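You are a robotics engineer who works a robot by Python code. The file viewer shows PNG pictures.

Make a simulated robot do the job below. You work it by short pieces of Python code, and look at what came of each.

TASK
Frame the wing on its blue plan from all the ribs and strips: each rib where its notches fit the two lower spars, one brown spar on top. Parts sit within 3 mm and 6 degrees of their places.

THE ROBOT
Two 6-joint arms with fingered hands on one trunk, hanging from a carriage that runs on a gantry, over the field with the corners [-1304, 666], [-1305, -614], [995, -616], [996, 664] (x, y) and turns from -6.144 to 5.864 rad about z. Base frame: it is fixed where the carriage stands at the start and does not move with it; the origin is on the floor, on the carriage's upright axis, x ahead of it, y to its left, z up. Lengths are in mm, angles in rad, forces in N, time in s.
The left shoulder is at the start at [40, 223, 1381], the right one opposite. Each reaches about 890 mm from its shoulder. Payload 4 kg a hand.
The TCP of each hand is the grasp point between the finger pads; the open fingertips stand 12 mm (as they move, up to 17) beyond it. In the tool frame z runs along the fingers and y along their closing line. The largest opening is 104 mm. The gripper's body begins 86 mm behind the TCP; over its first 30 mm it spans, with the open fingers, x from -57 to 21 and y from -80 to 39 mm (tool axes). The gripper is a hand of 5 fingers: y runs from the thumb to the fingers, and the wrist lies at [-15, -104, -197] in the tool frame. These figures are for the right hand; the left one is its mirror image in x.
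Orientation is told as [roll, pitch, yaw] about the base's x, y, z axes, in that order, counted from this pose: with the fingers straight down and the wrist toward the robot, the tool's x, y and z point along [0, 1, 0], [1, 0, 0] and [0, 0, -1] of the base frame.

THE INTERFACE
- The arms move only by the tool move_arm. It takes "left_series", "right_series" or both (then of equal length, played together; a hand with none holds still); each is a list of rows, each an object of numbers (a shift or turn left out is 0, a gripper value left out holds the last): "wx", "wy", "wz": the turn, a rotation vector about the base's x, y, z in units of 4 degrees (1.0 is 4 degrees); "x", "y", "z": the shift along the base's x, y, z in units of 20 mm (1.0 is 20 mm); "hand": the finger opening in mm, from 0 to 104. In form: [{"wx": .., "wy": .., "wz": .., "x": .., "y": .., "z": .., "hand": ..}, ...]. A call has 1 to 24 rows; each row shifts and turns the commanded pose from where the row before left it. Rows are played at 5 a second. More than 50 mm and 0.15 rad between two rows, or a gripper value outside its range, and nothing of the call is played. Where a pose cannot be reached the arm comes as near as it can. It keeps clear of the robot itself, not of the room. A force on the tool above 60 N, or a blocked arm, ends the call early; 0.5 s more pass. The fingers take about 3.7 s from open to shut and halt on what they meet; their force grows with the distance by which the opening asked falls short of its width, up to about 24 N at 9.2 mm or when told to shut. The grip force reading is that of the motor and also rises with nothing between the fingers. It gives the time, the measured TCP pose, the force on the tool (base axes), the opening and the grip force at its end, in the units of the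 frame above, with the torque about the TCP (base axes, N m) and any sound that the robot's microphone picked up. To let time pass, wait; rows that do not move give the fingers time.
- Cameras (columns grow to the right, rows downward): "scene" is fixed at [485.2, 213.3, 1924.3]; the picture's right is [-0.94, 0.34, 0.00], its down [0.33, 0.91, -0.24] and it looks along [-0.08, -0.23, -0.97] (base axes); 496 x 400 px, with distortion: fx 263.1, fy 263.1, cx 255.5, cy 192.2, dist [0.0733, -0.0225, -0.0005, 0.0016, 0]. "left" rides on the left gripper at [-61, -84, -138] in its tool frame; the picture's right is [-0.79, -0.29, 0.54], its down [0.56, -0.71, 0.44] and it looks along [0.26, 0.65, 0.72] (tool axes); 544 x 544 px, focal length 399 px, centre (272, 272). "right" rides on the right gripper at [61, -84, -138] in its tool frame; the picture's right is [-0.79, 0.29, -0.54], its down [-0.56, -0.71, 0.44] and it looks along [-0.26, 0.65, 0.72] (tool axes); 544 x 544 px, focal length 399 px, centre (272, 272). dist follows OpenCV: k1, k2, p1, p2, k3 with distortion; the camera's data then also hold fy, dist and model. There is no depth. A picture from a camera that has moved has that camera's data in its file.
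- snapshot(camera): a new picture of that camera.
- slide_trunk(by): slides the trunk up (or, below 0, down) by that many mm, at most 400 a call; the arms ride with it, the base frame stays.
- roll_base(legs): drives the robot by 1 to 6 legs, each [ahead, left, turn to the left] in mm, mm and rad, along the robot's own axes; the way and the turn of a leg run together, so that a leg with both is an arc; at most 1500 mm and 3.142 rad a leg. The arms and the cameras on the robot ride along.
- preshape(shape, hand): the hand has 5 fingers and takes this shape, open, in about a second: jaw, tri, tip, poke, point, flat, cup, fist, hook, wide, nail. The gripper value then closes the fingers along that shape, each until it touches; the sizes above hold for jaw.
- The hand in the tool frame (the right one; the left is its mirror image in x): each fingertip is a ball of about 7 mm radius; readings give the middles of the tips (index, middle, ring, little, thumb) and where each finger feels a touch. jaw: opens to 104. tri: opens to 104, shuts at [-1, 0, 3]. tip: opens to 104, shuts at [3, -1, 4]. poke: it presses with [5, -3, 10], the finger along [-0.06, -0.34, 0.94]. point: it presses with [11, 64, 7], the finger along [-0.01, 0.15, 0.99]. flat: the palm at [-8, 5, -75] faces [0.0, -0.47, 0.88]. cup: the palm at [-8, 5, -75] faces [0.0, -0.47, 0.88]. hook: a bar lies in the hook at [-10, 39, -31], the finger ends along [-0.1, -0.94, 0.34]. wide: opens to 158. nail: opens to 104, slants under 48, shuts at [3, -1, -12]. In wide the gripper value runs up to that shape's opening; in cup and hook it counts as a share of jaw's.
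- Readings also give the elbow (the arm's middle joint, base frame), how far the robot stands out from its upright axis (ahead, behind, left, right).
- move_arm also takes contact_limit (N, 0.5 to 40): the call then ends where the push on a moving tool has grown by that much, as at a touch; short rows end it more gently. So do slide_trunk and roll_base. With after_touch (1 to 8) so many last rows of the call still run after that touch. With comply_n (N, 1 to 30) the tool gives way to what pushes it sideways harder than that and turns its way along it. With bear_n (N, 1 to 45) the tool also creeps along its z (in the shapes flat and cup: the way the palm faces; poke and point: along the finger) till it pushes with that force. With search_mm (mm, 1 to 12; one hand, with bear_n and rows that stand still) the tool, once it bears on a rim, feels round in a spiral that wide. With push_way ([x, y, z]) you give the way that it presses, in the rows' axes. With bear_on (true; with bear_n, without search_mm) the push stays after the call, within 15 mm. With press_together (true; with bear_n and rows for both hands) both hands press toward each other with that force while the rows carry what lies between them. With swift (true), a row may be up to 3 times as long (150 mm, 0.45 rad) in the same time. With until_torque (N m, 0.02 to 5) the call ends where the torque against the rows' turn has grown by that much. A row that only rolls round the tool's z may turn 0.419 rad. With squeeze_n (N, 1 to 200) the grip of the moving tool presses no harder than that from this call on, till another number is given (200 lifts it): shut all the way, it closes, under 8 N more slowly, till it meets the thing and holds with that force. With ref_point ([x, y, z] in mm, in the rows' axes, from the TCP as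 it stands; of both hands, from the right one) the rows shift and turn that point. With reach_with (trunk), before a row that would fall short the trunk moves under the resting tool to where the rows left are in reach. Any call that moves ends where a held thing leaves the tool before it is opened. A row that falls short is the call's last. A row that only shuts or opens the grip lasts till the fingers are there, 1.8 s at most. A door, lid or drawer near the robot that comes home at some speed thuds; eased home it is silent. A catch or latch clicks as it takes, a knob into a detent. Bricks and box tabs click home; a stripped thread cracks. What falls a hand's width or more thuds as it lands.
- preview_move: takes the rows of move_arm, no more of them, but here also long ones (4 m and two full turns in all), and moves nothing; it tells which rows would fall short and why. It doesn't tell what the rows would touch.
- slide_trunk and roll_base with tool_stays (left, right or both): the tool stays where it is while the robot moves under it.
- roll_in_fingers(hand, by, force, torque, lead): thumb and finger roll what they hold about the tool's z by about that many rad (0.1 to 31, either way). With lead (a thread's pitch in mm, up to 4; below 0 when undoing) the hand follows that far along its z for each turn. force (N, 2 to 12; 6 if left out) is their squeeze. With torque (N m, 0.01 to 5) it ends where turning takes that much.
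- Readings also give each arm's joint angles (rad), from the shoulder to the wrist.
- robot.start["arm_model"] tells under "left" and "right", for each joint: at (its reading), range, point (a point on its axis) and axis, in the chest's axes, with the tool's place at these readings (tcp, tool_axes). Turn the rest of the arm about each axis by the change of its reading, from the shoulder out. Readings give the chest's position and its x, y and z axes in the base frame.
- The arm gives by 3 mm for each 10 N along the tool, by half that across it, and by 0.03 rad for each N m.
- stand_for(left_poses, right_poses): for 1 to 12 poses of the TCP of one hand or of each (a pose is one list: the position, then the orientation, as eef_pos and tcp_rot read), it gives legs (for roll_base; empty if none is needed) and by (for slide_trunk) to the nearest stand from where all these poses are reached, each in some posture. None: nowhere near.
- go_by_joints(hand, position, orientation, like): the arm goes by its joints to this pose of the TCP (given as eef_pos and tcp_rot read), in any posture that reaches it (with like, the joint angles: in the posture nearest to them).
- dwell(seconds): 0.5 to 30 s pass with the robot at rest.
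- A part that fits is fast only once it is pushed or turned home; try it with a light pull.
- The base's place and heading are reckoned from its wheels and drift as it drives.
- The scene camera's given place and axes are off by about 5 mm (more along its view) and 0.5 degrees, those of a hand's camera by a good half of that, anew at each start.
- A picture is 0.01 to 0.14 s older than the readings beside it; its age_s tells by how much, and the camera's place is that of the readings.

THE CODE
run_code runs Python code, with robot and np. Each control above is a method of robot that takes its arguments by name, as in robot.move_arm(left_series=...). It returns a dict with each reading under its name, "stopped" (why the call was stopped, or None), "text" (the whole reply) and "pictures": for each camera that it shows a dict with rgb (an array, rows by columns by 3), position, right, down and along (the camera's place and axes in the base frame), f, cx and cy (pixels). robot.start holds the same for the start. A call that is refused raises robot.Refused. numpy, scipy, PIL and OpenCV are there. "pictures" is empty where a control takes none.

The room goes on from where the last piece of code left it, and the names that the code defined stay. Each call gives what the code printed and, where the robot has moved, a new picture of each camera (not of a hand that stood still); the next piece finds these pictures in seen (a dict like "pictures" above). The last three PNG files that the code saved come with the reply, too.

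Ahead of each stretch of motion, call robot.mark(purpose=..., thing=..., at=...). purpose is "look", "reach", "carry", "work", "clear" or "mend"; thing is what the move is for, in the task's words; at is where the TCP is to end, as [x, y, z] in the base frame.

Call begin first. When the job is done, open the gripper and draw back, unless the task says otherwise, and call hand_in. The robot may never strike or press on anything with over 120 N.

Request:
begin()

```text
The code runs in /workdir/runs/start0.
clock: 0.0
left_eef_pos: [592.3, 424.8, 1112.4]
left_tcp_rot: [-0.001, 0.0, -0.001]
left_contact_force: [-0.4, 0.2, -0.5]
left_torque: [0.0, 0.0, -0.01]
left_opening: 103.6
left_finger_force: 0.1
left_shape: jaw
left_fingertips: [[-11.3, 57.7, 3.2], [10.1, 59.4, 3.6], [30.5, 59.4, -0.5], [55.4, 54.2, -17.3], [0.3, -58.3, 2.1]]
left_joint angles: [0.552, 0.48, 0.0, 1.702, 0.478, -1.593, 0.061]
left_elbow: [226.8, 380.1, 1136.4]
right_eef_pos: [546.0, -265.8, 1112.3]
right_tcp_rot: [0.0, 0.001, 0.002]
right_contact_force: [0.3, 0.4, 0.1]
right_torque: [-0.02, -0.01, -0.01]
right_opening: 103.7
right_finger_force: 0.1
right_shape: jaw
right_fingertips: [[10.9, 57.5, 3.0], [-10.0, 58.7, 3.0], [-31.3, 58.7, -0.6], [-55.3, 53.9, -18.0], [-0.3, -58.4, 2.4]]
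right_joint angles: [0.478, 0.452, 0.0, 1.894, -2.693, 1.695, -3.0]
right_elbow: [211.5, -373.1, 1121.5]
trunk travel left (down, up): [-714.0, 86.0]
robot x, y, heading: [5.2, 2.6, 0.005]
stands out: [668.0, 94.0, 487.0, 441.0]
chest position: [-1.1, -0.6, 1382.1]
chest axes: [[1.0, 0.0, 0.0], [0.0, 1.0, 0.0], [0.0, 0.0, 1.0]]
at 0 s; pictures: scene, right, left
```

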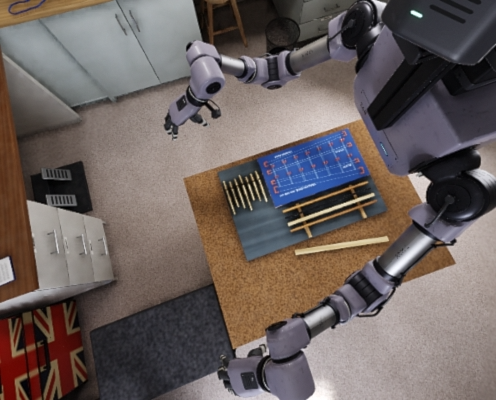

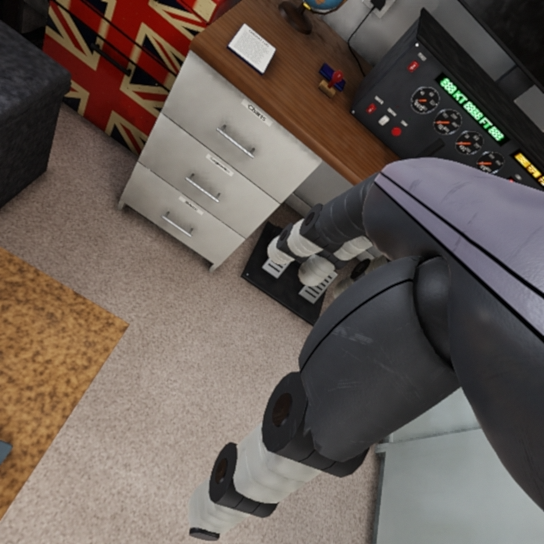

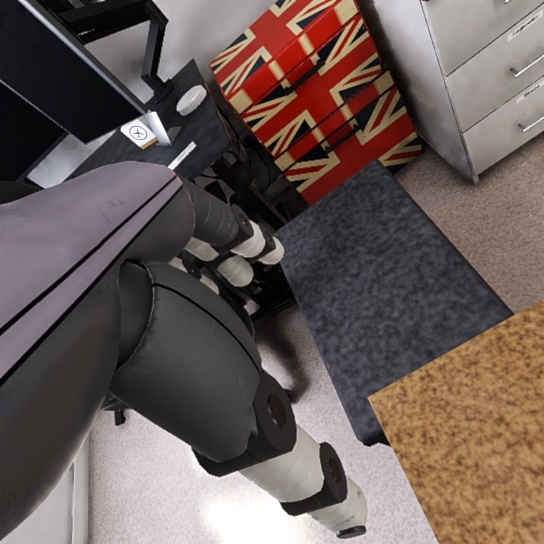

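```python
from PIL import Image
import cv2
s=robot.start
print(s.keys())
print(s['arm_model'])
p=s['pictures']['scene']
print({k:v for k,v in p.items() if k!='rgb'})
ims=[robot.snapshot('scene') for i in range(8)]
print(ims[0].keys())
A=np.mean([i['pictures']['scene']['rgb'].astype(float) for i in ims],axis=0)
im=Image.fromarray(A.astype(np.uint8)).crop((205,115,405,275)).resize((1400,1120),Image.BICUBIC); im.save('a.png')
```

```text
dict_keys(['stopped', 'text', 'clock', 'left_eef_pos', 'left_tcp_rot', 'left_contact_force', 'left_torque', 'left_opening', 'left_finger_force', 'left_shape', 'left_fingertips', 'left_joint angles', 'left_elbow', 'right_eef_pos', 'right_tcp_rot', 'right_contact_force', 'right_torque', 'right_opening', 'right_finger_force', 'right_shape', 'right_fingertips', 'right_joint angles', 'right_elbow', 'trunk travel left (down, up)', 'robot x, y, heading', 'stands out', 'chest position', 'chest axes', 'pictures', 'arm_model'])
{'left': {'at': [0.55152, 0.48031, 0.0, 1.7017, 0.47805, -1.59261, 0.06039], 'range': [[-1.15192, 2.96706], [-0.40143, 2.56563], [0.0, 0.0], [0.03491, 2.51327], [-2.86234, 2.86234], [-2.00713, 2.00713], [-3.00197, 3.00197]], 'point': [[40.0, 152.4, 0.0], [40.0, 223.0, 0.0], [88.0, 270.7, -78.0], [225.7, 382.0, -244.1], [320.5, 389.9, -203.6], [488.1, 439.7, -71.5], [521.2, 439.7, -115.4]], 'axis': [[0.0, -1.0, 0.0], [0.8518, 0.0, 0.5239], [0.0, 0.0, 0.0], [0.2421, -0.8868, -0.3936], [-0.7838, 0.0603, -0.6181], [-0.0482, -0.9982, -0.0364], [-0.6018, -0.0001, 0.7986]], 'slides': [False, False, False, False, False, False, False], 'tcp': [592.5, 424.7, -268.7], 'tool_axes': [[0.0, 1.0, 0.0001], [1.0, 0.0, 0.0], [0.0, 0.0001, -1.0]]}, 'right': {'at': [0.47805, 0.45169, 0.0, 1.89438, -2.69322, 1.69437, -3.00092], 'range': [[-1.15192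, 2.96706], [-0.40143, 2.56563], [0.0, 0.0], [0.03491, 2.51327], [-2.86234, 2.86234], [-2.00713, 2.00713], [-3.00197, 3.00197]], 'point': [[40.0, -152.3, 0.0], [40.0, -223.0, 0.0], [82.7, -268.0, -82.5], [209.3, -373.2, -261.0], [300.0, -372.0, -211.2], [442.1, -280.9, -71.5], [475.3, -280.9, -115.4]], 'axis': [[0.0, -1.0, 0.0], [-0.8879, 0.0, -0.4601], [0.0, 0.0, 0.0], [-0.2008, -0.8997, 0.3875], [0.7102, 0.1387, 0.6902], [-0.1116, 0.9902, -0.0842], [0.6023, 0.0, -0.7983]], 'slides': [False, False, False, False, False, False, False], 'tcp': [546.7, -265.9, -268.7], 'tool_axes': [[0.0004, 1.0, 0.0002], [1.0, -0.0004, 0.0006], [0.0006, 0.0002, -1.0]]}}
{'position': array([ 485.2,  213.3, 1924.3]), 'right': array([-0.9401,  0.3409,  0.    ]), 'down': array([ 0.3307,  0.9119, -0.2432]), 'along': array([-0.0829, -0.2286, -0.97  ]), 'f': 263.1, 'cx': 255.5, 'cy': 192.2, 'fy': 263.1, 'dist': array([ 0.0733, -0.0225, -0.0005,  0.0016,  0.    ]), 'model': 'radial', 'age_s': 0.096}
Traceback (most recent call last):
  File "code1", line 9, in <module>
    ims=[robot.snapshot('scene') for i in range(8)]
         ~~~~~~~~~~~~~~^^^^^^^^^
TypeError: Robot.__getattr__.<locals>.call() takes 0 positional arguments but 1 was given
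at 0 s; pictures: none, as the robot has not moved
```

```python
ims=[robot.snapshot(camera='scene') for i in range(8)]
print(ims[0].keys()); print(ims[0]['text'])
A=np.mean([i['pictures']['scene']['rgb'].astype(float) for i in ims],axis=0)
S0=A.copy()
im=Image.fromarray(A.astype(np.uint8)).crop((205,115,405,275)).resize((1400,1120),Image.BICUBIC); im.save('a.png')
```

```text
dict_keys(['stopped', 'text', 'taken', 'pictures'])
taken
at 0 s; pictures: a.png
```

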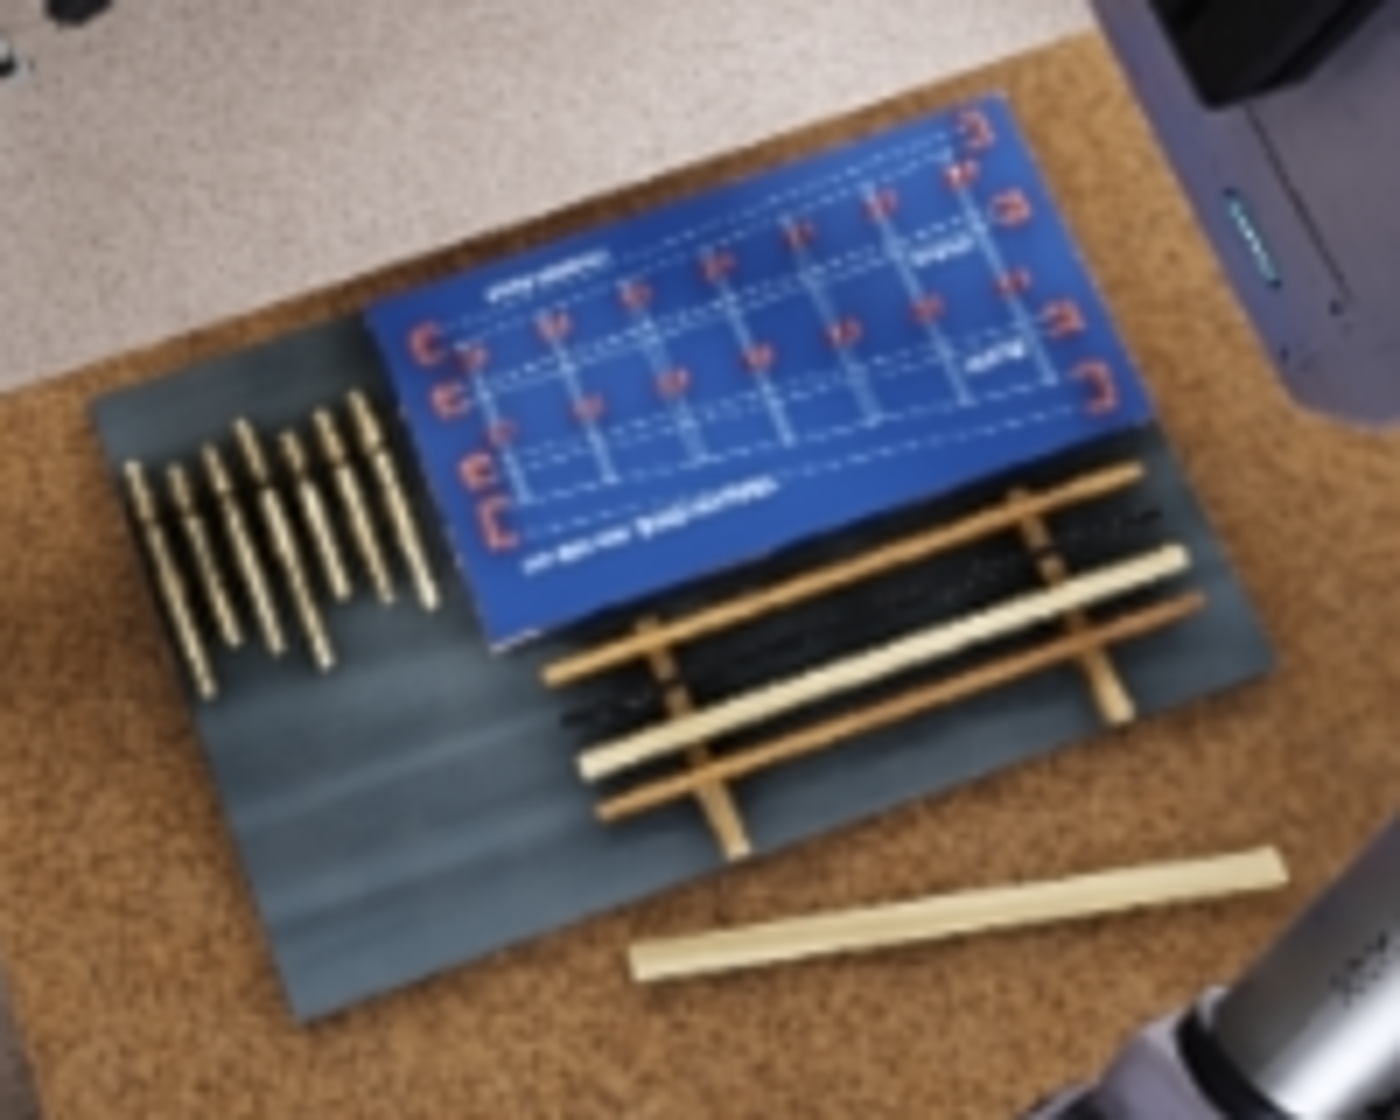

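```python
from scipy.spatial.transform import Rotation as Rot
from scipy.optimize import least_squares
np.set_printoptions(precision=2,suppress=True,linewidth=150)
def camR(p): return np.array([p['right'],p['down'],p['along']],float)
def Kd(p):
    K=np.array([[p['f'],0,p['cx']],[0,p.get('fy',p['f']),p['cy']],[0,0,1]],float)
    return K,np.array(p.get('dist',np.zeros(5)),float)
def ray(p,uv):
    K,d=Kd(p)
    n=cv2.undistortPoints(np.array([[uv]],float),K,d)[0,0]
    v=camR(p).T@np.array([n[0],n[1],1]); return np.array(p['position'],float),v/np.linalg.norm(v)
def onz(p,uv,z):
    o,v=ray(p,uv); return o+v*(z-o[2])/v[2]
def proj(p,P):
    P=np.asarray(P,float); sh=P.shape[:-1]
    c=(P.reshape(-1,3)-p['position'])@camR(p).T
    x=c[:,0]/c[:,2]; y=c[:,1]/c[:,2]
    K,d=Kd(p); r2=x*x+y*y
    k=1+d[0]*r2+d[1]*r2*r2+d[4]*r2**3
    xd=x*k+2*d[2]*x*y+d[3]*(r2+2*x*x); yd=y*k+d[2]*(r2+2*y*y)+2*d[3]*x*y
    out=np.stack([K[0,0]*xd+K[0,2],K[1,1]*yd+K[1,2]],1)
    out[c[:,2]<=1]=-1e4
    return out.reshape(*sh,2)
def tri(obs):
    A=np.zeros((3,3));b=np.zeros(3)
    for p,uv in obs:
        o,v=ray(p,uv);M=np.eye(3)-np.outer(v,v);A+=M;b+=M@o
    X=np.linalg.solve(A,b)
    return X,[np.round(proj(p,X)-uv,1) for p,uv in obs]
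P0=s['pictures']; PS=dict(P0['scene']); PS['rgb']=S0
print(tri([(PS,(184,178)),(P0['right'],(128,325))]))
print(tri([(PS,(232,347)),(P0['left'],(368,397))]))
for k in ['left','right']: print({a:v for a,v in P0[k].items() if a!='rgb'})
```

```text
(array([ 668.18, -224.22,  796.94]), [array([-0.5, -0.2]), array([-2.1,  0.7])])
(array([684.64, 489.01, 761.09]), [array([-0.3, -1.1]), array([-2.7,  1.4])])
{'position': array([ 509. ,  364.5, 1249.2]), 'right': array([-0.29, -0.79, -0.54]), 'down': array([-0.71,  0.56, -0.43]), 'along': array([ 0.65,  0.26, -0.72]), 'f': 398.7, 'cx': 272.0, 'cy': 272.0, 'age_s': 0.05}
{'position': array([ 461.1, -204. , 1249.3]), 'right': array([ 0.29, -0.79,  0.54]), 'down': array([-0.71, -0.56, -0.44]), 'along': array([ 0.65, -0.26, -0.72]), 'f': 398.7, 'cx': 272.0, 'cy': 272.0, 'age_s': 0.038}
at 0 s; pictures: none, as the robot has not moved
```

```python
np.set_printoptions(precision=3)
from PIL import ImageDraw
def ortho(p,x0,x1,y0,y1,z,sc=3,grid=50,fn=None,gain=1.0,gamma=1.0):
    # picture: x to right, y up
    xs=np.arange(x0,x1,1/sc)+0.5/sc; ys=np.arange(y1,y0,-1/sc)-0.5/sc
    X,Y=np.meshgrid(xs,ys)
    uv=proj(p,np.stack([X,Y,np.full_like(X,z)],-1)).astype(np.float32)
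    o=cv2.remap(p['rgb'].astype(np.float32),uv[...,0],uv[...,1],cv2.INTER_CUBIC)
    o=255*np.clip(o*gain/255,0,1)**gamma
    im=Image.fromarray(o.astype(np.uint8)); d=ImageDraw.Draw(im,'RGBA')
    if grid:
        for x in np.arange(np.ceil(x0/grid)*grid,x1,grid):
            d.line([((x-x0)*sc,0),((x-x0)*sc,im.size[1])],fill=(0,255,0,60)); d.text(((x-x0)*sc+2,2),'%g'%x,fill=(255,255,0))
        for y in np.arange(np.ceil(y0/grid)*grid,y1,grid):
            d.line([(0,(y1-y)*sc),(im.size[0],(y1-y)*sc)],fill=(0,255,0,60)); d.text((2,(y1-y)*sc+2),'%g'%y,fill=(255,255,0))
    if fn: im.save(fn)
    return im
ortho(PS,-150,720,-280,300,780,sc=1.8,fn='a.png',gamma=0.8)
print(P0['left']['right'],P0['left']['down'],P0['left']['along'])
```

```text
[-0.289 -0.788 -0.543] [-0.707  0.558 -0.434] [ 0.645  0.258 -0.719]
at 0 s; pictures: a.png
```

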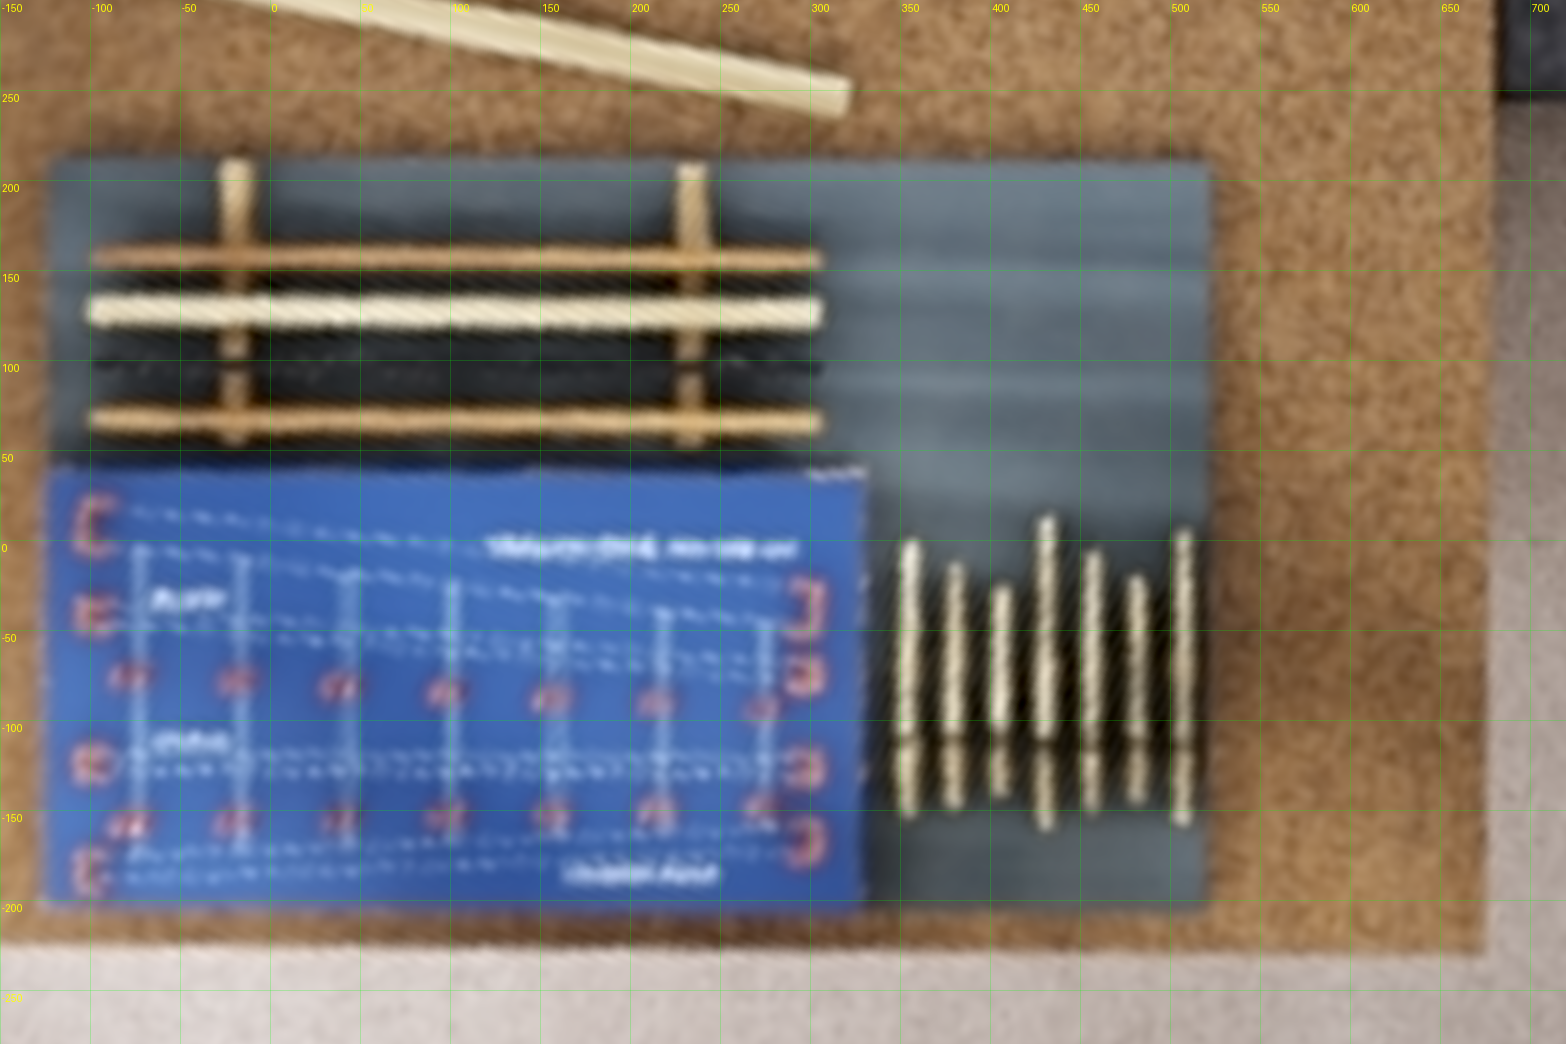

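```python
AM=s['arm_model']
R0=np.array([[0,1,0],[1,0,0],[0,0,-1]],float).T
def toolR(rpy): return Rot.from_euler('xyz',rpy).as_matrix()@R0
def rpy_of(R): return Rot.from_matrix(R@R0.T).as_euler('xyz')
def fk(h,q,pts=False):
    m=AM[h]; R=np.eye(3); t=np.zeros(3); P=[]
    for i in range(7):
        a=np.array(m['axis'][i],float); p=np.array(m['point'][i],float)
        P.append(R@p+t)
        if not a.any(): continue
        Ri=Rot.from_rotvec(a/np.linalg.norm(a)*(q[i]-m['at'][i])).as_matrix()
        t=t+R@(p-Ri@p); R=R@Ri
    out=(R@np.array(m['tcp'])+t, R@np.array(m['tool_axes']).T)
    return out+(np.array(P),) if pts else out
IDX=[0,1,3,4,5,6]
def ik(h,pos,Rt,chest,head,q0):
    Rc=Rot.from_euler('z',head).as_matrix(); p=Rc.T@(np.array(pos)-chest); Rr=Rc.T@Rt
    rg=np.array(AM[h]['range'])[IDX]
    def f(x):
        q=np.zeros(7);q[IDX]=x; a,b=fk(h,q)
        return np.r_[a-p,300*Rot.from_matrix(b@Rr.T).as_rotvec()]
    r=least_squares(f,np.clip(np.array(q0)[IDX],rg[:,0]+1e-3,rg[:,1]-1e-3),bounds=(rg[:,0],rg[:,1]))
    q=np.zeros(7);q[IDX]=r.x
    P=fk(h,q,True)[2]@Rc.T+chest
    return q,np.linalg.norm(r.fun),P
H=-np.pi/2
tg=[((100,280,785),H-0.17),((100,160,800),H),((100,-180,790),H),((100,-120,900),H),((505,-90,810),2*H),((355,-90,810),2*H),((-75,-90,810),2*H),((505,-90,880),2*H)]
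for chest in [(50,560,1250),(100,560,1200),(150,520,1250),(0,520,1250),(100,520,1300)]:
    print(chest)
    for pos,yaw in tg:
        q,e,P=ik('left',pos,toolR([0,0,yaw]),np.array(chest,float),H,AM['left']['at'])
        print('  ',pos,round(yaw,2),np.round(q,2),round(e,1),P[3].round())
```

```text
(50, 560, 1250)
   (100, 280, 785) -1.74 [-0.53 -0.4   0.    2.28  0.16 -1.19 -0.53] 109.4 [139. 654. 962.]
   (100, 160, 800) -1.57 [-0.11 -0.4   0.    1.99 -0.11 -1.27 -0.2 ] 104.8 [139. 526. 932.]
   (100, -180, 790) -1.57 [ 1.06 -0.32  0.    0.08 -0.56 -0.57  0.61] 12.2 [ 165.  220. 1116.]
   (100, -120, 900) -1.57 [ 0.75 -0.4   0.    1.05 -0.4  -1.21  0.2 ] 15.0 [ 139.  282. 1038.]
   (505, -90, 810) -3.14 [ 1.09  0.4   0.    0.33  0.76 -1.57 -1.97] 68.8 [ 406.  224. 1131.]
   (355, -90, 810) -3.14 [ 1.11  0.2   0.    0.32  0.72 -1.52 -1.82] 25.6 [ 341.  205. 1126.]
   (-75, -90, 810) -3.14 [ 1.12 -0.4   0.    0.23  0.51 -1.11 -1.39] 46.9 [ 139.  222. 1140.]
   (505, -90, 880) -3.14 [ 1.2   0.41  0.    0.33  0.74 -1.68 -1.92] 53.1 [ 411.  216. 1162.]
(100, 560, 1200)
   (100, 280, 785) -1.74 [-0.48 -0.4   0.    2.38  0.23 -1.37 -0.5 ] 158.5 [189. 639. 905.]
   (100, 160, 800) -1.57 [-0.02 -0.4   0.    2.04 -0.04 -1.46 -0.19] 152.5 [189. 495. 883.]
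   (100, -180, 790) -1.57 [ 1.13 -0.4   0.    0.08 -0.58 -0.67  0.67] 8.3 [ 190.  220. 1092.]
   (100, -120, 900) -1.57 [ 0.92 -0.4   0.    0.91 -0.31 -1.27  0.24] 53.6 [ 189.  250. 1031.]
   (505, -90, 810) -3.14 [ 1.17  0.34  0.    0.33  0.73 -1.65 -1.88] 39.9 [ 439.  210. 1101.]
   (355, -90, 810) -3.14 [ 1.18  0.13  0.    0.31  0.69 -1.58 -1.72] 3.4 [ 369.  193. 1098.]
   (-75, -90, 810) -3.14 [ 1.21 -0.4   0.    0.18  0.62 -1.14 -1.39] 74.0 [ 189.  213. 1118.]
   (505, -90, 880) -3.14 [ 1.28  0.35  0.    0.33  0.72 -1.76 -1.82] 27.5 [ 442.  202. 1135.]
(150, 520, 1250)
   (100, 280, 785) -1.74 [-0.67 -0.4   0.    2.23  0.43 -1.06 -0.7 ] 186.5 [239. 653. 983.]
   (100, 160, 800) -1.57 [-0.18 -0.4   0.    1.97  0.08 -1.23 -0.26] 187.2 [239. 508. 933.]
   (100, -180, 790) -1.57 [ 1.04 -0.4   0.    0.03 -0.65 -0.52  0.75] 40.8 [ 239.  192. 1116.]
   (100, -120, 900) -1.57 [ 0.86 -0.4   0.    0.84 -0.25 -1.17  0.24] 99.7 [ 239.  220. 1066.]
   (505, -90, 810) -3.14 [ 1.08  0.29  0.    0.33  0.75 -1.6  -1.88] 9.4 [ 471.  175. 1121.]
   (355, -90, 810) -3.14 [ 0.82  0.06  0.    0.86  0.69 -1.69 -1.53] 0.0 [ 395.  207. 1039.]
   (-75, -90, 810) -3.14 [ 1.13 -0.4   0.    0.14  0.72 -1.06 -1.5 ] 110.8 [ 239.  180. 1144.]
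   (505, -90, 880) -3.14 [ 1.    0.32  0.    0.69  0.82 -1.83 -1.68] 0.0 [ 480.  188. 1100.]
(0, 520, 1250)
   (100, 280, 785) -1.74 [-0.69 -0.4   0.    2.39  0.16 -1.13 -0.57] 76.0 [ 89. 659. 987.]
   (100, 160, 800) -1.57 [-0.27 -0.4   0.    2.16 -0.11 -1.27 -0.26] 76.5 [ 89. 534. 936.]
   (100, -180, 790) -1.57 [ 0.74 -0.29  0.    0.75 -0.38 -0.88  0.27] 0.0 [ 125.  236. 1026.]
   (100, -120, 900) -1.57 [ 0.58 -0.4   0.    1.38 -0.41 -1.32  0.08] 0.9 [  89.  282. 1001.]
   (505, -90, 810) -3.14 [ 1.06  0.48  0.    0.34  0.79 -1.62 -2.03] 62.0 [ 383.  199. 1129.]
   (355, -90, 810) -3.14 [ 1.08  0.29  0.    0.33  0.75 -1.6  -1.88] 9.4 [ 321.  175. 1121.]
   (-75, -90, 810) -3.14 [ 1.09 -0.38  0.    0.26  0.47 -1.2  -1.38] 0.1 [  95.  183. 1130.]
   (505, -90, 880) -3.14 [ 1.17  0.5   0.    0.34  0.76 -1.74 -1.99] 46.2 [ 388.  190. 1160.]
(100, 520, 1300)
   (100, 280, 785) -1.74 [-0.67 -0.4   0.    2.12  0.34 -0.92 -0.69] 135.7 [ 189.  652. 1032.]
   (100, 160, 800) -1.57 [-0.25 -0.4   0.    1.89  0.   -1.05 -0.27] 137.2 [189. 528. 985.]
   (100, -180, 790) -1.57 [ 0.96 -0.38  0.    0.04 -0.81 -0.5   0.86] 13.4 [ 195.  201. 1142.]
   (100, -120, 900) -1.57 [ 0.69 -0.4   0.    0.98 -0.35 -1.1   0.21] 59.1 [ 189.  256. 1074.]
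   (505, -90, 810) -3.14 [ 1.    0.35  0.    0.33  0.78 -1.52 -1.97] 39.9 [ 440.  191. 1151.]
   (355, -90, 810) -3.14 [ 1.02  0.13  0.    0.32  0.72 -1.46 -1.82] 3.3 [ 369.  174. 1146.]
   (-75, -90, 810) -3.14 [ 1.05 -0.4   0.    0.17  0.61 -1.01 -1.5 ] 75.2 [ 189.  190. 1168.]
   (505, -90, 880) -3.14 [ 1.1   0.36  0.    0.33  0.76 -1.65 -1.92] 19.2 [ 445.  179. 1182.]
at 0 s; pictures: none, as the robot has not moved
```

```python
import time
# fast analytic-ish IK by damped Newton
def ikq(h,pos,Rt,chest,head,q0,it=40):
    c,sn=np.cos(head),np.sin(head);Rc=np.array([[c,-sn,0],[sn,c,0],[0,0,1]])
    p=Rc.T@(np.array(pos,float)-chest); Rr=Rc.T@Rt
    m=AM[h]; ax=np.array(m['axis']); pt=np.array(m['point']); at=np.array(m['at']); T=np.array(m['tool_axes']).T; tcp=np.array(m['tcp'])
    q=np.array(q0,float)
    for k in range(it):
        R=np.eye(3);t=np.zeros(3);As=[];Ps=[]
        for i in IDX:
            a=ax[i];As.append(R@a);Ps.append(R@pt[i]+t)
            Ri=cv2.Rodrigues(a*(q[i]-at[i]))[0]
            t=t+R@(pt[i]-Ri@pt[i]);R=R@Ri
        x=R@tcp+t; As=np.array(As);Ps=np.array(Ps)
        e=np.r_[p-x,200*cv2.Rodrigues(Rr@(R@T).T)[0].ravel()]
        if np.linalg.norm(e)<0.5:break
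        J=np.r_[np.cross(As,x-Ps).T,200*As.T]
        d=np.linalg.solve(J.T@J+100*np.eye(6),J.T@e); d*=min(1,0.5/np.abs(d).max())
        q[IDX]+=d
    rg=np.array(m['range'])[IDX].copy(); rg[2,0]=0.45
    mar=np.minimum(q[IDX]-rg[:,0],rg[:,1]-q[IDX]).min()
    return q,mar-np.linalg.norm(e)/100,Ps@Rc.T+chest
def targets(ys,yr):
    return [((100,280,785),ys-0.17),((100,160,860),ys),((100,-180,790),ys),((100,-120,880),ys),((505,-90,810),yr),((505,-90,880),yr),((-75,-90,810),yr),((-75,-90,880),yr)]
qn={'left':AM['left']['at'],'right':[0.478,0.452,0,1.894,0.448,-1.695,0.14]}
from scipy.optimize import minimize
def score(v,h,ys,yr):
    return -min(ikq(h,p,toolR([0,0,y]),np.array(v[:3])*100,v[3]/4,qn[h],20)[1] for p,y in targets(ys,yr))
t=time.time()
for h,ys,yr,v0 in [('right',H,0,[4.5,5,12.5,H*4]),('right',H,0,[1,5,12.5,-0.8*4]),('left',H,0,[-2.5,0,12.5,-0.6*4]),('left',H,0,[-1.5,-2,12.5,0]),('left',H,2*H,[-0.5,4.5,12.5,H*4])]:
    r=minimize(score,v0,args=(h,ys,yr),method='Nelder-Mead',options=dict(maxfev=150,initial_simplex=np.array([v0]+[np.array(v0)+0.7*np.eye(4)[i] for i in range(4)])))
    print(h,ys,yr,r.x[:3]*100,r.x[3]/4,-r.fun,time.time()-t)
    for p,y in targets(ys,yr):
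        q,m,P=ikq(h,p,toolR([0,0,y]),r.x[:3]*100,r.x[3]/4,qn[h]); print('    ',p,q.round(2),round(m,2),P[2].round())
```

```text
right -1.5707963267948966 0 [ 268.038  382.674 1485.949] -0.9841239422669661 0.171304851519514 1.3320884704589844
     (100, 280, 785) [-0.95 -0.14  0.    1.28 -2.05 -0.5   2.59] 0.2 [   2.  470. 1264.]
     (100, 160, 860) [-0.98 -0.1   0.    1.71 -1.21 -0.36  1.57] 0.17 [ -15.  468. 1270.]
     (100, -180, 790) [-0.12  0.26  0.    1.09 -0.31 -0.47  0.93] 0.64 [  26.  186. 1152.]
     (100, -120, 880) [-0.42  0.28  0.    1.67 -0.25 -0.77  0.9 ] 0.69 [ -34.  261. 1171.]
     (505, -90, 810) [ 0.49 -0.19  0.    0.62  0.49 -0.77 -1.23] 0.17 [ 261.  106. 1202.]
     (505, -90, 880) [ 0.33 -0.23  0.    1.1   0.34 -1.07 -1.06] 0.17 [ 246.  154. 1179.]
     (-75, -90, 810) [-0.19  0.77  0.    0.87  1.78 -1.08 -2.  ] 0.42 [-106.  107. 1239.]
     (-75, -90, 880) [-0.51  1.    0.    1.29  1.98 -0.91 -1.8 ] 0.64 [-172.  119. 1309.]
right -1.5707963267948966 0 [ 288.297  380.584 1493.909] -1.0125261268901546 0.17366022609748763 2.6749634742736816
     (100, 280, 785) [-0.94 -0.09  0.    1.24 -2.08 -0.49  2.65] 0.21 [   9.  465. 1268.]
     (100, 160, 860) [-0.98 -0.03  0.    1.67 -1.24 -0.34  1.65] 0.17 [ -12.  462. 1277.]
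     (100, -180, 790) [-0.1   0.26  0.    1.04 -0.29 -0.42  0.89] 0.58 [  43.  184. 1160.]
     (100, -120, 880) [-0.41  0.3   0.    1.64 -0.22 -0.73  0.88] 0.7 [ -22.  263. 1181.]
     (505, -90, 810) [ 0.47 -0.18  0.    0.63  0.51 -0.78 -1.27] 0.17 [ 270.  108. 1207.]
     (505, -90, 880) [ 0.31 -0.23  0.    1.11  0.36 -1.07 -1.1 ] 0.18 [ 255.  158. 1184.]
     (-75, -90, 810) [-0.04  0.75  0.    0.65  1.72 -1.16 -2.13] 0.2 [ -67.   88. 1240.]
     (-75, -90, 880) [-0.42  0.96  0.    1.19  1.94 -0.99 -1.85] 0.73 [-147.  124. 1301.]
left -1.5707963267948966 0 [ -94.381  236.1   1525.067] -2.4472703469197574 0.013264972963642829 4.470850229263306
     (100, 280, 785) [-0.8  -0.39  0.    0.68  0.6   0.91 -0.22] 0.01 [  93.  271. 1280.]
     (100, 160, 860) [-1.14 -0.18  0.    1.3  -2.21 -0.6   2.86] 0.01 [ 204.  276. 1356.]
     (100, -180, 790) [-0.64  0.29  0.    1.1  -1.23 -0.35  2.24] 0.51 [ 212.   74. 1242.]
     (100, -120, 880) [-0.94  0.22  0.    1.61 -0.96 -0.53  1.9 ] 0.21 [ 261.  142. 1303.]
     (505, -90, 810) [-0.65  0.45  0.    0.49  0.14 -0.37  2.48] 0.03 [ 240.   29. 1261.]
     (505, -90, 880) [-1.06  0.56  0.    1.08  0.18 -0.59  2.69] 0.09 [ 319.   51. 1357.]
     (-75, -90, 810) [-0.18 -0.19  0.    1.15 -0.58 -1.53  2.66] 0.21 [  -1.  109. 1187.]
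     (-75, -90, 880) [-0.28 -0.24  0.    1.47 -0.63 -1.72  2.52] 0.16 [  13.  142. 1195.]
left -1.5707963267948966 0 [-161.398 -314.178 1351.829] 0.13549663598310602 -0.020709204751327193 5.666229963302612
     (100, 280, 785) [ 0.47  0.67  0.    0.62  1.03 -1.76 -2.46] 0.16 [ -33.  144. 1125.]
     (100, 160, 860) [-0.13  0.89  0.    1.68  1.52 -1.55 -1.64] 0.45 [-186.  177. 1132.]
     (100, -180, 790) [-0.22 -0.28  0.    1.91  0.37 -1.79 -1.69] 0.12 [-182. -187. 1022.]
     (100, -120, 880) [-0.18 -0.07  0.    2.2   0.65 -2.03 -1.42] -0.02 [-182. -115. 1009.]
     (505, -90, 810) [ 0.79 -0.19  0.    0.44 -0.2  -0.59  0.09] -0.02 [ 115. -119. 1135.]
     (505, -90, 880) [ 0.68 -0.22  0.    0.86 -0.17 -0.91  0.01] 0.18 [  91. -130. 1110.]
     (-75, -90, 810) [-1.08 -0.25  0.    2.28  0.21 -0.6  -0.53] 0.07 [-418. -209. 1168.]
     (-75, -90, 880) [-1.17 -0.36  0.    2.53  0.23 -0.78 -0.63] -0.02 [-418. -246. 1199.]
left -1.5707963267948966 -3.141592653589793 [ -38.958  392.393 1351.12 ] -1.6103658899225488 -0.4150435087539131 7.1779398918151855
     (100, 280, 785) [-1.08 -0.53  0.    2.19  0.28 -0.55 -0.88] -0.13 [  17.  597. 1185.]
     (100, 160, 860) [-0.8  -0.82  0.    2.33 -0.14 -0.83 -0.69] -0.42 [ -62.  502. 1166.]
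     (100, -180, 790) [ 0.25 -0.24  0.    1.24 -0.33 -0.85  0.16] 0.16 [  96.  235. 1035.]
     (100, -120, 880) [ 0.09 -0.36  0.    1.73 -0.36 -1.16 -0.02] 0.04 [  58.  290. 1033.]
     (505, -90, 810) [ 0.59  0.62  0.    0.68  1.07 -1.77 -2.11] -0.42 [ 363.   96. 1192.]
     (505, -90, 880) [ 0.98  0.65  0.    0.2   0.86 -1.7  -2.26] -0.41 [ 387.  124. 1180.]
     (-75, -90, 810) [ 0.36 -0.39  0.    1.21  0.27 -1.49 -1.41] 0.01 [  45.  208. 1065.]
     (-75, -90, 880) [ 0.36 -0.45  0.    1.42  0.21 -1.69 -1.35] -0.05 [  26.  213. 1072.]
at 0 s; pictures: none, as the robot has not moved
```

```python
def sc2(v,h,T):
    w=9
    for p,y in T:
        q,m,P=ikq(h,p,toolR([0,0,y]),np.array(v[:3])*100,v[3]/4,qn[h],25)
        w=min(w,m,-q[5]-0.3,1.9-abs(q[4]))
    return -w
def opt(h,T,v0):
    r=minimize(sc2,v0,args=(h,T),method='Nelder-Mead',options=dict(maxfev=300,initial_simplex=np.array([v0]+[np.array(v0)+0.5*np.eye(4)[i] for i in range(4)])))
    print(h,r.x[:3]*100,r.x[3]/4,-r.fun)
    for p,y in T:
        q,m,P=ikq(h,p,toolR([0,0,y]),r.x[:3]*100,r.x[3]/4,qn[h]); print('    ',p,q.round(2),round(m,2),P[2].round())
TA=[((120,280,785),H-0.17),((120,280,860),H-.17),((100,160,900),H),((100,-180,790),H),((100,-120,880),H)]
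TB=[((505,-90,810),2*H),((505,-90,880),2*H),((-75,-90,810),2*H),((-75,-90,880),2*H)]
TC=[((100,66,800),H),((100,66,860),H),((100,-120,820),H)]
opt('left',TA,[-2.5,5,12.8,H*4])
opt('left',TB,[1.5,4,13.5,-2.1*4])
opt('left',TB+TC,[1.5,4,13.5,-2.1*4])
opt('left',TB+TA,[0.5,4.5,13.5,-2.3*4])
TB0=[(p,0) for p,y in TB]
opt('left',TB0+TC,[-2.5,3,13.5,H*4])
opt('left',TB0+TA,[-2.5,4,13.5,H*4])
```

```text
left [-213.604  388.065 1394.01 ] -1.3106696897006884 0.23116467897158058
     (120, 280, 785) [-0.79  0.29  0.    2.    0.54 -0.6  -0.51] 0.36 [  52.  639. 1141.]
     (120, 280, 860) [-0.92  0.41  0.    2.25  0.42 -0.67 -0.27] 0.23 [  83.  667. 1178.]
     (100, 160, 900) [-0.53  0.01  0.    2.28  0.18 -1.13 -0.28] 0.23 [ -24.  550. 1082.]
     (100, -180, 790) [ 0.56 -0.14  0.    0.68  0.02 -0.61 -0.24] 0.23 [  18.  194. 1122.]
     (100, -120, 880) [ 0.28 -0.17  0.    1.42 -0.   -1.08 -0.27] 0.23 [ -13.  274. 1076.]
left [ 124.437  550.41  1276.685] -2.046363888775084 0.2644240051334653
     (505, -90, 810) [ 0.47  0.91  0.    0.72  1.42 -1.58 -1.77] 0.26 [ 489.  179. 1101.]
     (505, -90, 880) [ 0.3   1.07  0.    1.03  1.64 -1.58 -1.56] 0.43 [ 536.  205. 1127.]
     (-75, -90, 810) [ 0.83 -0.1   0.    0.74  0.5  -1.26 -1.11] 0.29 [ 148.  185. 1069.]
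     (-75, -90, 880) [ 0.81 -0.11  0.    1.    0.47 -1.47 -0.99] 0.29 [ 147.  192. 1063.]
left [  93.909  489.426 1365.936] -2.0968837392103294 -0.021974848879458792
     (505, -90, 810) [ 0.36  0.9   0.    0.43  1.52 -1.45 -2.08] -0.02 [ 447.  118. 1176.]
     (505, -90, 880) [-0.1   1.14  0.    1.01  1.92 -1.32 -1.77] 0.56 [ 529.  173. 1219.]
     (-75, -90, 810) [ 0.53 -0.06  0.    1.    0.52 -1.21 -1.13] 0.34 [ 149.  181. 1084.]
     (-75, -90, 880) [ 0.5  -0.07  0.    1.27  0.48 -1.42 -1.01] 0.33 [ 150.  191. 1079.]
     (100, 66, 800) [-0.33 -0.33  0.    1.76 -0.68 -0.87  0.62] 0.07 [ 207.  465. 1048.]
     (100, 66, 860) [-0.33 -0.42  0.    1.96 -0.66 -1.01  0.44] -0.02 [ 181.  476. 1059.]
     (100, -120, 820) [ 0.14 -0.02  0.    1.42 -0.39 -1.01  0.64] 0.38 [ 221.  280. 1029.]
left [ -31.83   404.998 1357.42 ] -2.09347929720625 -0.3108059137395669
     (505, -90, 810) [ 0.17  1.    0.    0.26  1.73 -1.61 -2.32] -0.74 [ 406.  110. 1192.]
     (505, -90, 880) [-0.32  1.24  0.    0.69  2.21 -1.44 -2.17] 0.24 [ 427.  102. 1242.]
     (-75, -90, 810) [ 0.07  0.09  0.    1.66  0.65 -1.4  -1.04] 0.49 [ 141.  195. 1018.]
     (-75, -90, 880) [ 0.09  0.11  0.    1.87  0.66 -1.57 -0.91] 0.43 [ 145.  188. 1019.]
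     (120, 280, 785) [-1.23 -0.45  0.    1.96 -0.53 -0.07  0.39] -0.17 [ 144.  579. 1226.]
     (120, 280, 860) [-1.41 -0.68  0.    2.39  0.33 -0.35 -0.63] -0.28 [  83.  592. 1285.]
     (100, 160, 900) [-1.05 -0.71  0.    2.47 -0.31 -0.68 -0.05] -0.31 [  53.  555. 1202.]
     (100, -180, 790) [-0.1   0.23  0.    1.58 -0.15 -0.94  0.67] 0.64 [ 213.  223. 1021.]
     (100, -120, 880) [-0.27  0.24  0.    2.03 -0.15 -1.23  0.66] 0.48 [ 242.  269. 1027.]
left [-247.351  306.915 1392.64 ] -1.793387456524048 0.04509497554708114
     (505, -90, 810) [ 0.12  0.79  0.    0.5   0.2  -0.74  1.5 ] 0.05 [ 186.  107. 1155.]
     (505, -90, 880) [-0.27  0.99  0.    1.03  0.44 -0.99  1.69] 0.58 [ 247.  175. 1203.]
     (-75, -90, 810) [-0.06 -0.3   0.    1.42 -0.92 -1.57  1.91] 0.1 [-139.  229. 1062.]
     (-75, -90, 880) [-0.06 -0.35  0.    1.64 -0.99 -1.69  1.73] 0.05 [-157.  236. 1069.]
     (100, 66, 800) [-0.95  0.42  0.    1.85 -0.38 -0.35  0.96] 0.2 [ 150.  420. 1185.]
     (100, 66, 860) [-1.11  0.6   0.    2.04 -0.48 -0.45  1.22] 0.05 [ 203.  411. 1238.]
     (100, -120, 820) [-0.46  0.48  0.    1.79  0.15 -0.71  0.5 ] 0.69 [ 141.  288. 1106.]
left [ -85.101  517.116 1330.303] -1.9493665982318278 0.05081853711506666
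     (505, -90, 810) [ 0.38  0.71  0.    0.63  0.01 -1.15  1.62] 0.18 [ 270.  198. 1100.]
     (505, -90, 880) [ 0.22  0.84  0.    1.    0.17 -1.41  1.64] 0.55 [ 316.  229. 1112.]
     (-75, -90, 810) [ 0.73 -0.23  0.    0.5  -0.7  -1.64  2.23] 0.05 [ -56.  197. 1102.]
     (-75, -90, 880) [ 0.68 -0.25  0.    0.82 -0.76 -1.85  2.06] 0.15 [ -58.  213. 1090.]
     (120, 280, 785) [-1.01 -0.07  0.    2.17 -0.24 -0.53  0.31] 0.14 [ 187.  661. 1121.]
     (120, 280, 860) [-1.1  -0.11  0.    2.45 -0.16 -0.71  0.18] 0.05 [ 180.  682. 1147.]
     (100, 160, 900) [-0.64 -0.04  0.    2.46 -0.25 -1.22  0.36] 0.05 [ 162.  570. 1036.]
     (100, -180, 790) [ 0.33  0.25  0.    1.15  0.02 -0.88  0.36] 0.65 [ 134.  238. 1025.]
     (100, -120, 880) [ 0.14  0.3   0.    1.7   0.05 -1.24  0.43] 0.7 [ 174.  288. 1009.]
at 0 s; pictures: none, as the robot has not moved
```

```python
for p,y in TA:
    q,m,P=ikq('left',p,toolR([0,0,y]),np.array([-190,460,1340.]),-1.5,qn['left']); print('    ',p,q.round(2),round(m,2),P[2].round())
def arc_leg(d,th):
    if abs(th)<1e-4: return [float(d[0]),float(d[1]),0.]
    M=np.array([[np.sin(th),-(1-np.cos(th))],[1-np.cos(th),np.sin(th)]])/th
    v=np.linalg.solve(M,d); return [float(v[0]),float(v[1]),float(th)]
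leg=arc_leg([-190,460],-1.5); print(leg)
robot.mark(purpose='reach',thing='strips and plan',at=[276,-101,1112])
r=robot.roll_base(legs=[leg]); print(r['text'])
```

```text
(120, 280, 785) [-0.86  0.26  0.    2.17  0.26 -0.66 -0.14] 0.29 [ 109.  673. 1099.]
     (120, 280, 860) [-0.97  0.4   0.    2.4   0.18 -0.76  0.08] 0.11 [ 153.  688. 1135.]
     (100, 160, 900) [-0.46  0.04  0.    2.39  0.06 -1.29 -0.04] 0.12 [  39.  562. 1018.]
     (100, -180, 790) [ 0.58 -0.03  0.    0.82  0.01 -0.76 -0.07] 0.37 [  39.  221. 1070.]
     (100, -120, 880) [ 0.36 -0.04  0.    1.48  0.01 -1.19 -0.07] 0.36 [  33.  286. 1029.]
[-497.96322616828627, 227.83202124953522, -1.5]
clock: 4.2
left_eef_pos: [273.9, -101.6, 1112.4]
left_tcp_rot: [0.0, 0.0, -1.507]
left_contact_force: [0.4, -0.1, -1.0]
left_torque: [0.0, -0.04, 0.0]
left_opening: 103.9
left_finger_force: 0.0
left_shape: jaw
left_fingertips: [[-11.3, 57.7, 3.2], [10.1, 59.4, 3.6], [30.5, 59.4, -0.5], [55.4, 54.2, -17.3], [0.3, -58.3, 2.1]]
left_joint angles: [0.552, 0.48, 0.0, 1.702, 0.478, -1.593, 0.061]
left_elbow: [205.5, 260.7, 1137.1]
right_eef_pos: [-418.6, -100.6, 1113.2]
right_tcp_rot: [0.0, 0.0, -1.507]
right_contact_force: [-0.1, 0.6, -0.8]
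right_torque: [0.0, -0.02, 0.01]
right_opening: 103.7
right_finger_force: 0.2
right_shape: jaw
right_fingertips: [[10.9, 57.5, 3.0], [-10.0, 58.7, 3.0], [-31.3, 58.7, -0.6], [-55.3, 53.9, -18.0], [-0.3, -58.4, 2.4]]
right_joint angles: [0.478, 0.452, 0.0, 1.895, -2.693, 1.695, -3.0]
right_elbow: [-547.4, 229.6, 1119.9]
trunk travel left (down, up): [-714.0, 86.0]
robot x, y, heading: [-192.1, 463.0, -1.508]
stands out: [669.0, 94.0, 487.0, 441.0]
chest position: [-188.3, 461.6, 1381.6]
chest axes: [[0.065, -0.9979, 0.0001], [0.9979, 0.065, 0.0], [0.0, 0.0001, 1.0]]
cut short: leg 1
at 4 s; pictures: scene, right, left
```

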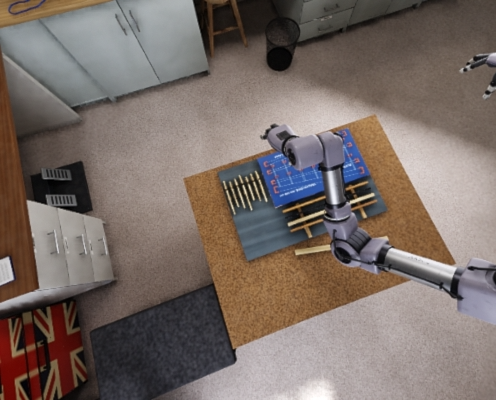

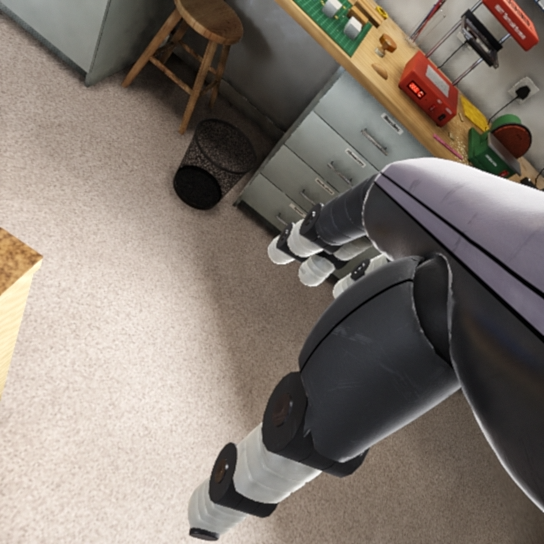

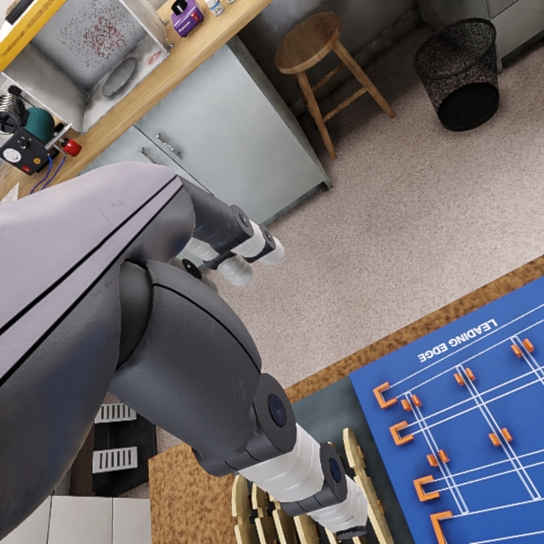

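```python
LOG=[]; ST={'r':r}
def keep(r):
    if 'left_eef_pos' in r: ST['r']=r
    return r
def pose(h): r=ST['r']; return np.array(r[h+'_eef_pos'],float),toolR(r[h+'_tcp_rot'])
def snap(h,n=4,tag=''):
    L=[robot.snapshot(camera=h)['pictures'][h] for i in range(n)]
    p=dict(L[-1]); p['rgb']=np.mean([l['rgb'].astype(np.float32) for l in L],0); p['cam']=h; p['tag']=tag
    if h!='scene':
        p['tcp'],p['R']=pose(h); p['tips']=np.array(ST['r'][h+'_fingertips'])
    p['id']=len(LOG); LOG.append(p); return p
def brief(r,hs=('left',)):
    for h in hs:
        print(h,'pos',r[h+'_eef_pos'],'rot',r[h+'_tcp_rot'],'F',r[h+'_contact_force'],'T',r[h+'_torque'],'open',r[h+'_opening'],'gf',r[h+'_finger_force'])
    std=('clock','left_eef','left_tcp','left_contact','left_torque','left_open','left_finger_f','left_shape','left_fingertips','left_joint','left_elbow','right_eef','right_tcp','right_contact','right_torque','right_open','right_finger_f','right_shape','right_fingertips','right_joint','right_elbow','trunk travel','robot x','stands out','chest ')
    ex=[l for l in r['text'].split('\n') if not l.startswith(std)]
    if ex or r['stopped']: print('   ',r['stopped'],ex)
def rows_to(h,pts,rpy=None,hand=None,step=30,rstep=0.1,n=None,rnd=25):
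    p0,Ra=pose(h); pts=np.atleast_2d(np.array(pts,float)); W=np.vstack([p0,pts])
    path=[W[0]]
    for i in range(1,len(W)-1):
        a,b,c=W[i-1],W[i],W[i+1]; la,lc=np.linalg.norm(a-b),np.linalg.norm(c-b)
        A=b+(a-b)*min(rnd/la,0.5);C=b+(c-b)*min(rnd/lc,0.5)
        for t in np.linspace(0,1,12): path.append((1-t)**2*A+2*t*(1-t)*b+t*t*C)
    path.append(W[-1]); path=np.array(path)
    sL=np.r_[0,np.cumsum(np.linalg.norm(np.diff(path,axis=0),axis=1))]
    rv=np.zeros(3) if rpy is None else Rot.from_matrix((rpy if np.ndim(rpy)==2 else toolR(rpy))@Ra.T).as_rotvec()
    if n is None: n=int(np.clip(np.ceil(max(sL[-1]/step,np.linalg.norm(rv)/rstep)*1.25),1,24))
    w=np.minimum(1,np.minimum(np.arange(n)+0.7,n-np.arange(n)-0.3)/max(1,n*0.22)); u=np.r_[0,np.cumsum(w)]/w.sum()
    Q=np.stack([np.interp(u*sL[-1],sL,path[:,k]) for k in range(3)],1)
    rows=[]
    for i in range(n):
        d=(Q[i+1]-Q[i])/20; a=rv*(u[i+1]-u[i])/np.radians(4)
        row=dict(x=float(d[0]),y=float(d[1]),z=float(d[2]),wx=float(a[0]),wy=float(a[1]),wz=float(a[2]))
        if hand is not None: row['hand']=float(hand)
        rows.append(row)
    return rows
def go(h,pts,rpy=None,hand=None,step=30,rstep=0.1,n=None,rnd=25,**kw):
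    r=keep(robot.move_arm(**{h+'_series':rows_to(h,pts,rpy,hand,step,rstep,n,rnd)},**kw)); brief(r,(h,)); return r
def show(p,fn,box=None,sc=2,gamma=1.0,grid=0,marks=None,lines=None):
    a=255*np.clip(p['rgb']/255.,0,1)**gamma
    if box is None: box=(0,0,a.shape[1],a.shape[0])
    im=Image.fromarray(a.astype(np.uint8)).crop(box); im=im.resize((int(im.size[0]*sc),int(im.size[1]*sc)),Image.BICUBIC)
    d=ImageDraw.Draw(im,'RGBA'); f=lambda u:((u[0]-box[0]+.5)*sc,(u[1]-box[1]+.5)*sc)
    if grid:
        for x in range(-(-box[0]//grid)*grid,box[2],grid):
            X=f((x,0))[0]; d.line([(X,0),(X,im.size[1])],fill=(0,255,0,50)); d.text((X+2,2),str(x),fill=(255,255,0))
        for y in range(-(-box[1]//grid)*grid,box[3],grid):
            Y=f((0,y))[1]; d.line([(0,Y),(im.size[0],Y)],fill=(0,255,0,50)); d.text((2,Y+2),str(y),fill=(255,255,0))
    for L in (lines or []):
        uv=proj(p,np.array(L,float))
        if uv.min()>-9e3: d.line([f(u) for u in uv],fill=(0,255,0,200))
    for m in (marks if marks is not None else []):
        X,Y=f(m); d.ellipse([X-2,Y-2,X+2,Y+2],fill=(255,0,255))
    im.save(fn)
snap('left');snap('right');snap('scene')
robot.mark(purpose='reach',thing='lower spar',at=[260,50,1000])
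go('left',[260,50,1000],[0,0,H],hand=40)
p=snap('left'); show(p,'a.png',sc=2.4)
```

```text
left pos [259.6, 49.8, 999.4] rot [0.005, -0.001, -1.564] F [0.2, 0.1, 0.2] T [-0.01, -0.03, 0.0] open 39.8 gf 0.0
    None ["left joints allow a turn about the tool's z of: [1.745, -1.745]"]
at 6 s; pictures: scene, left, a.png
```

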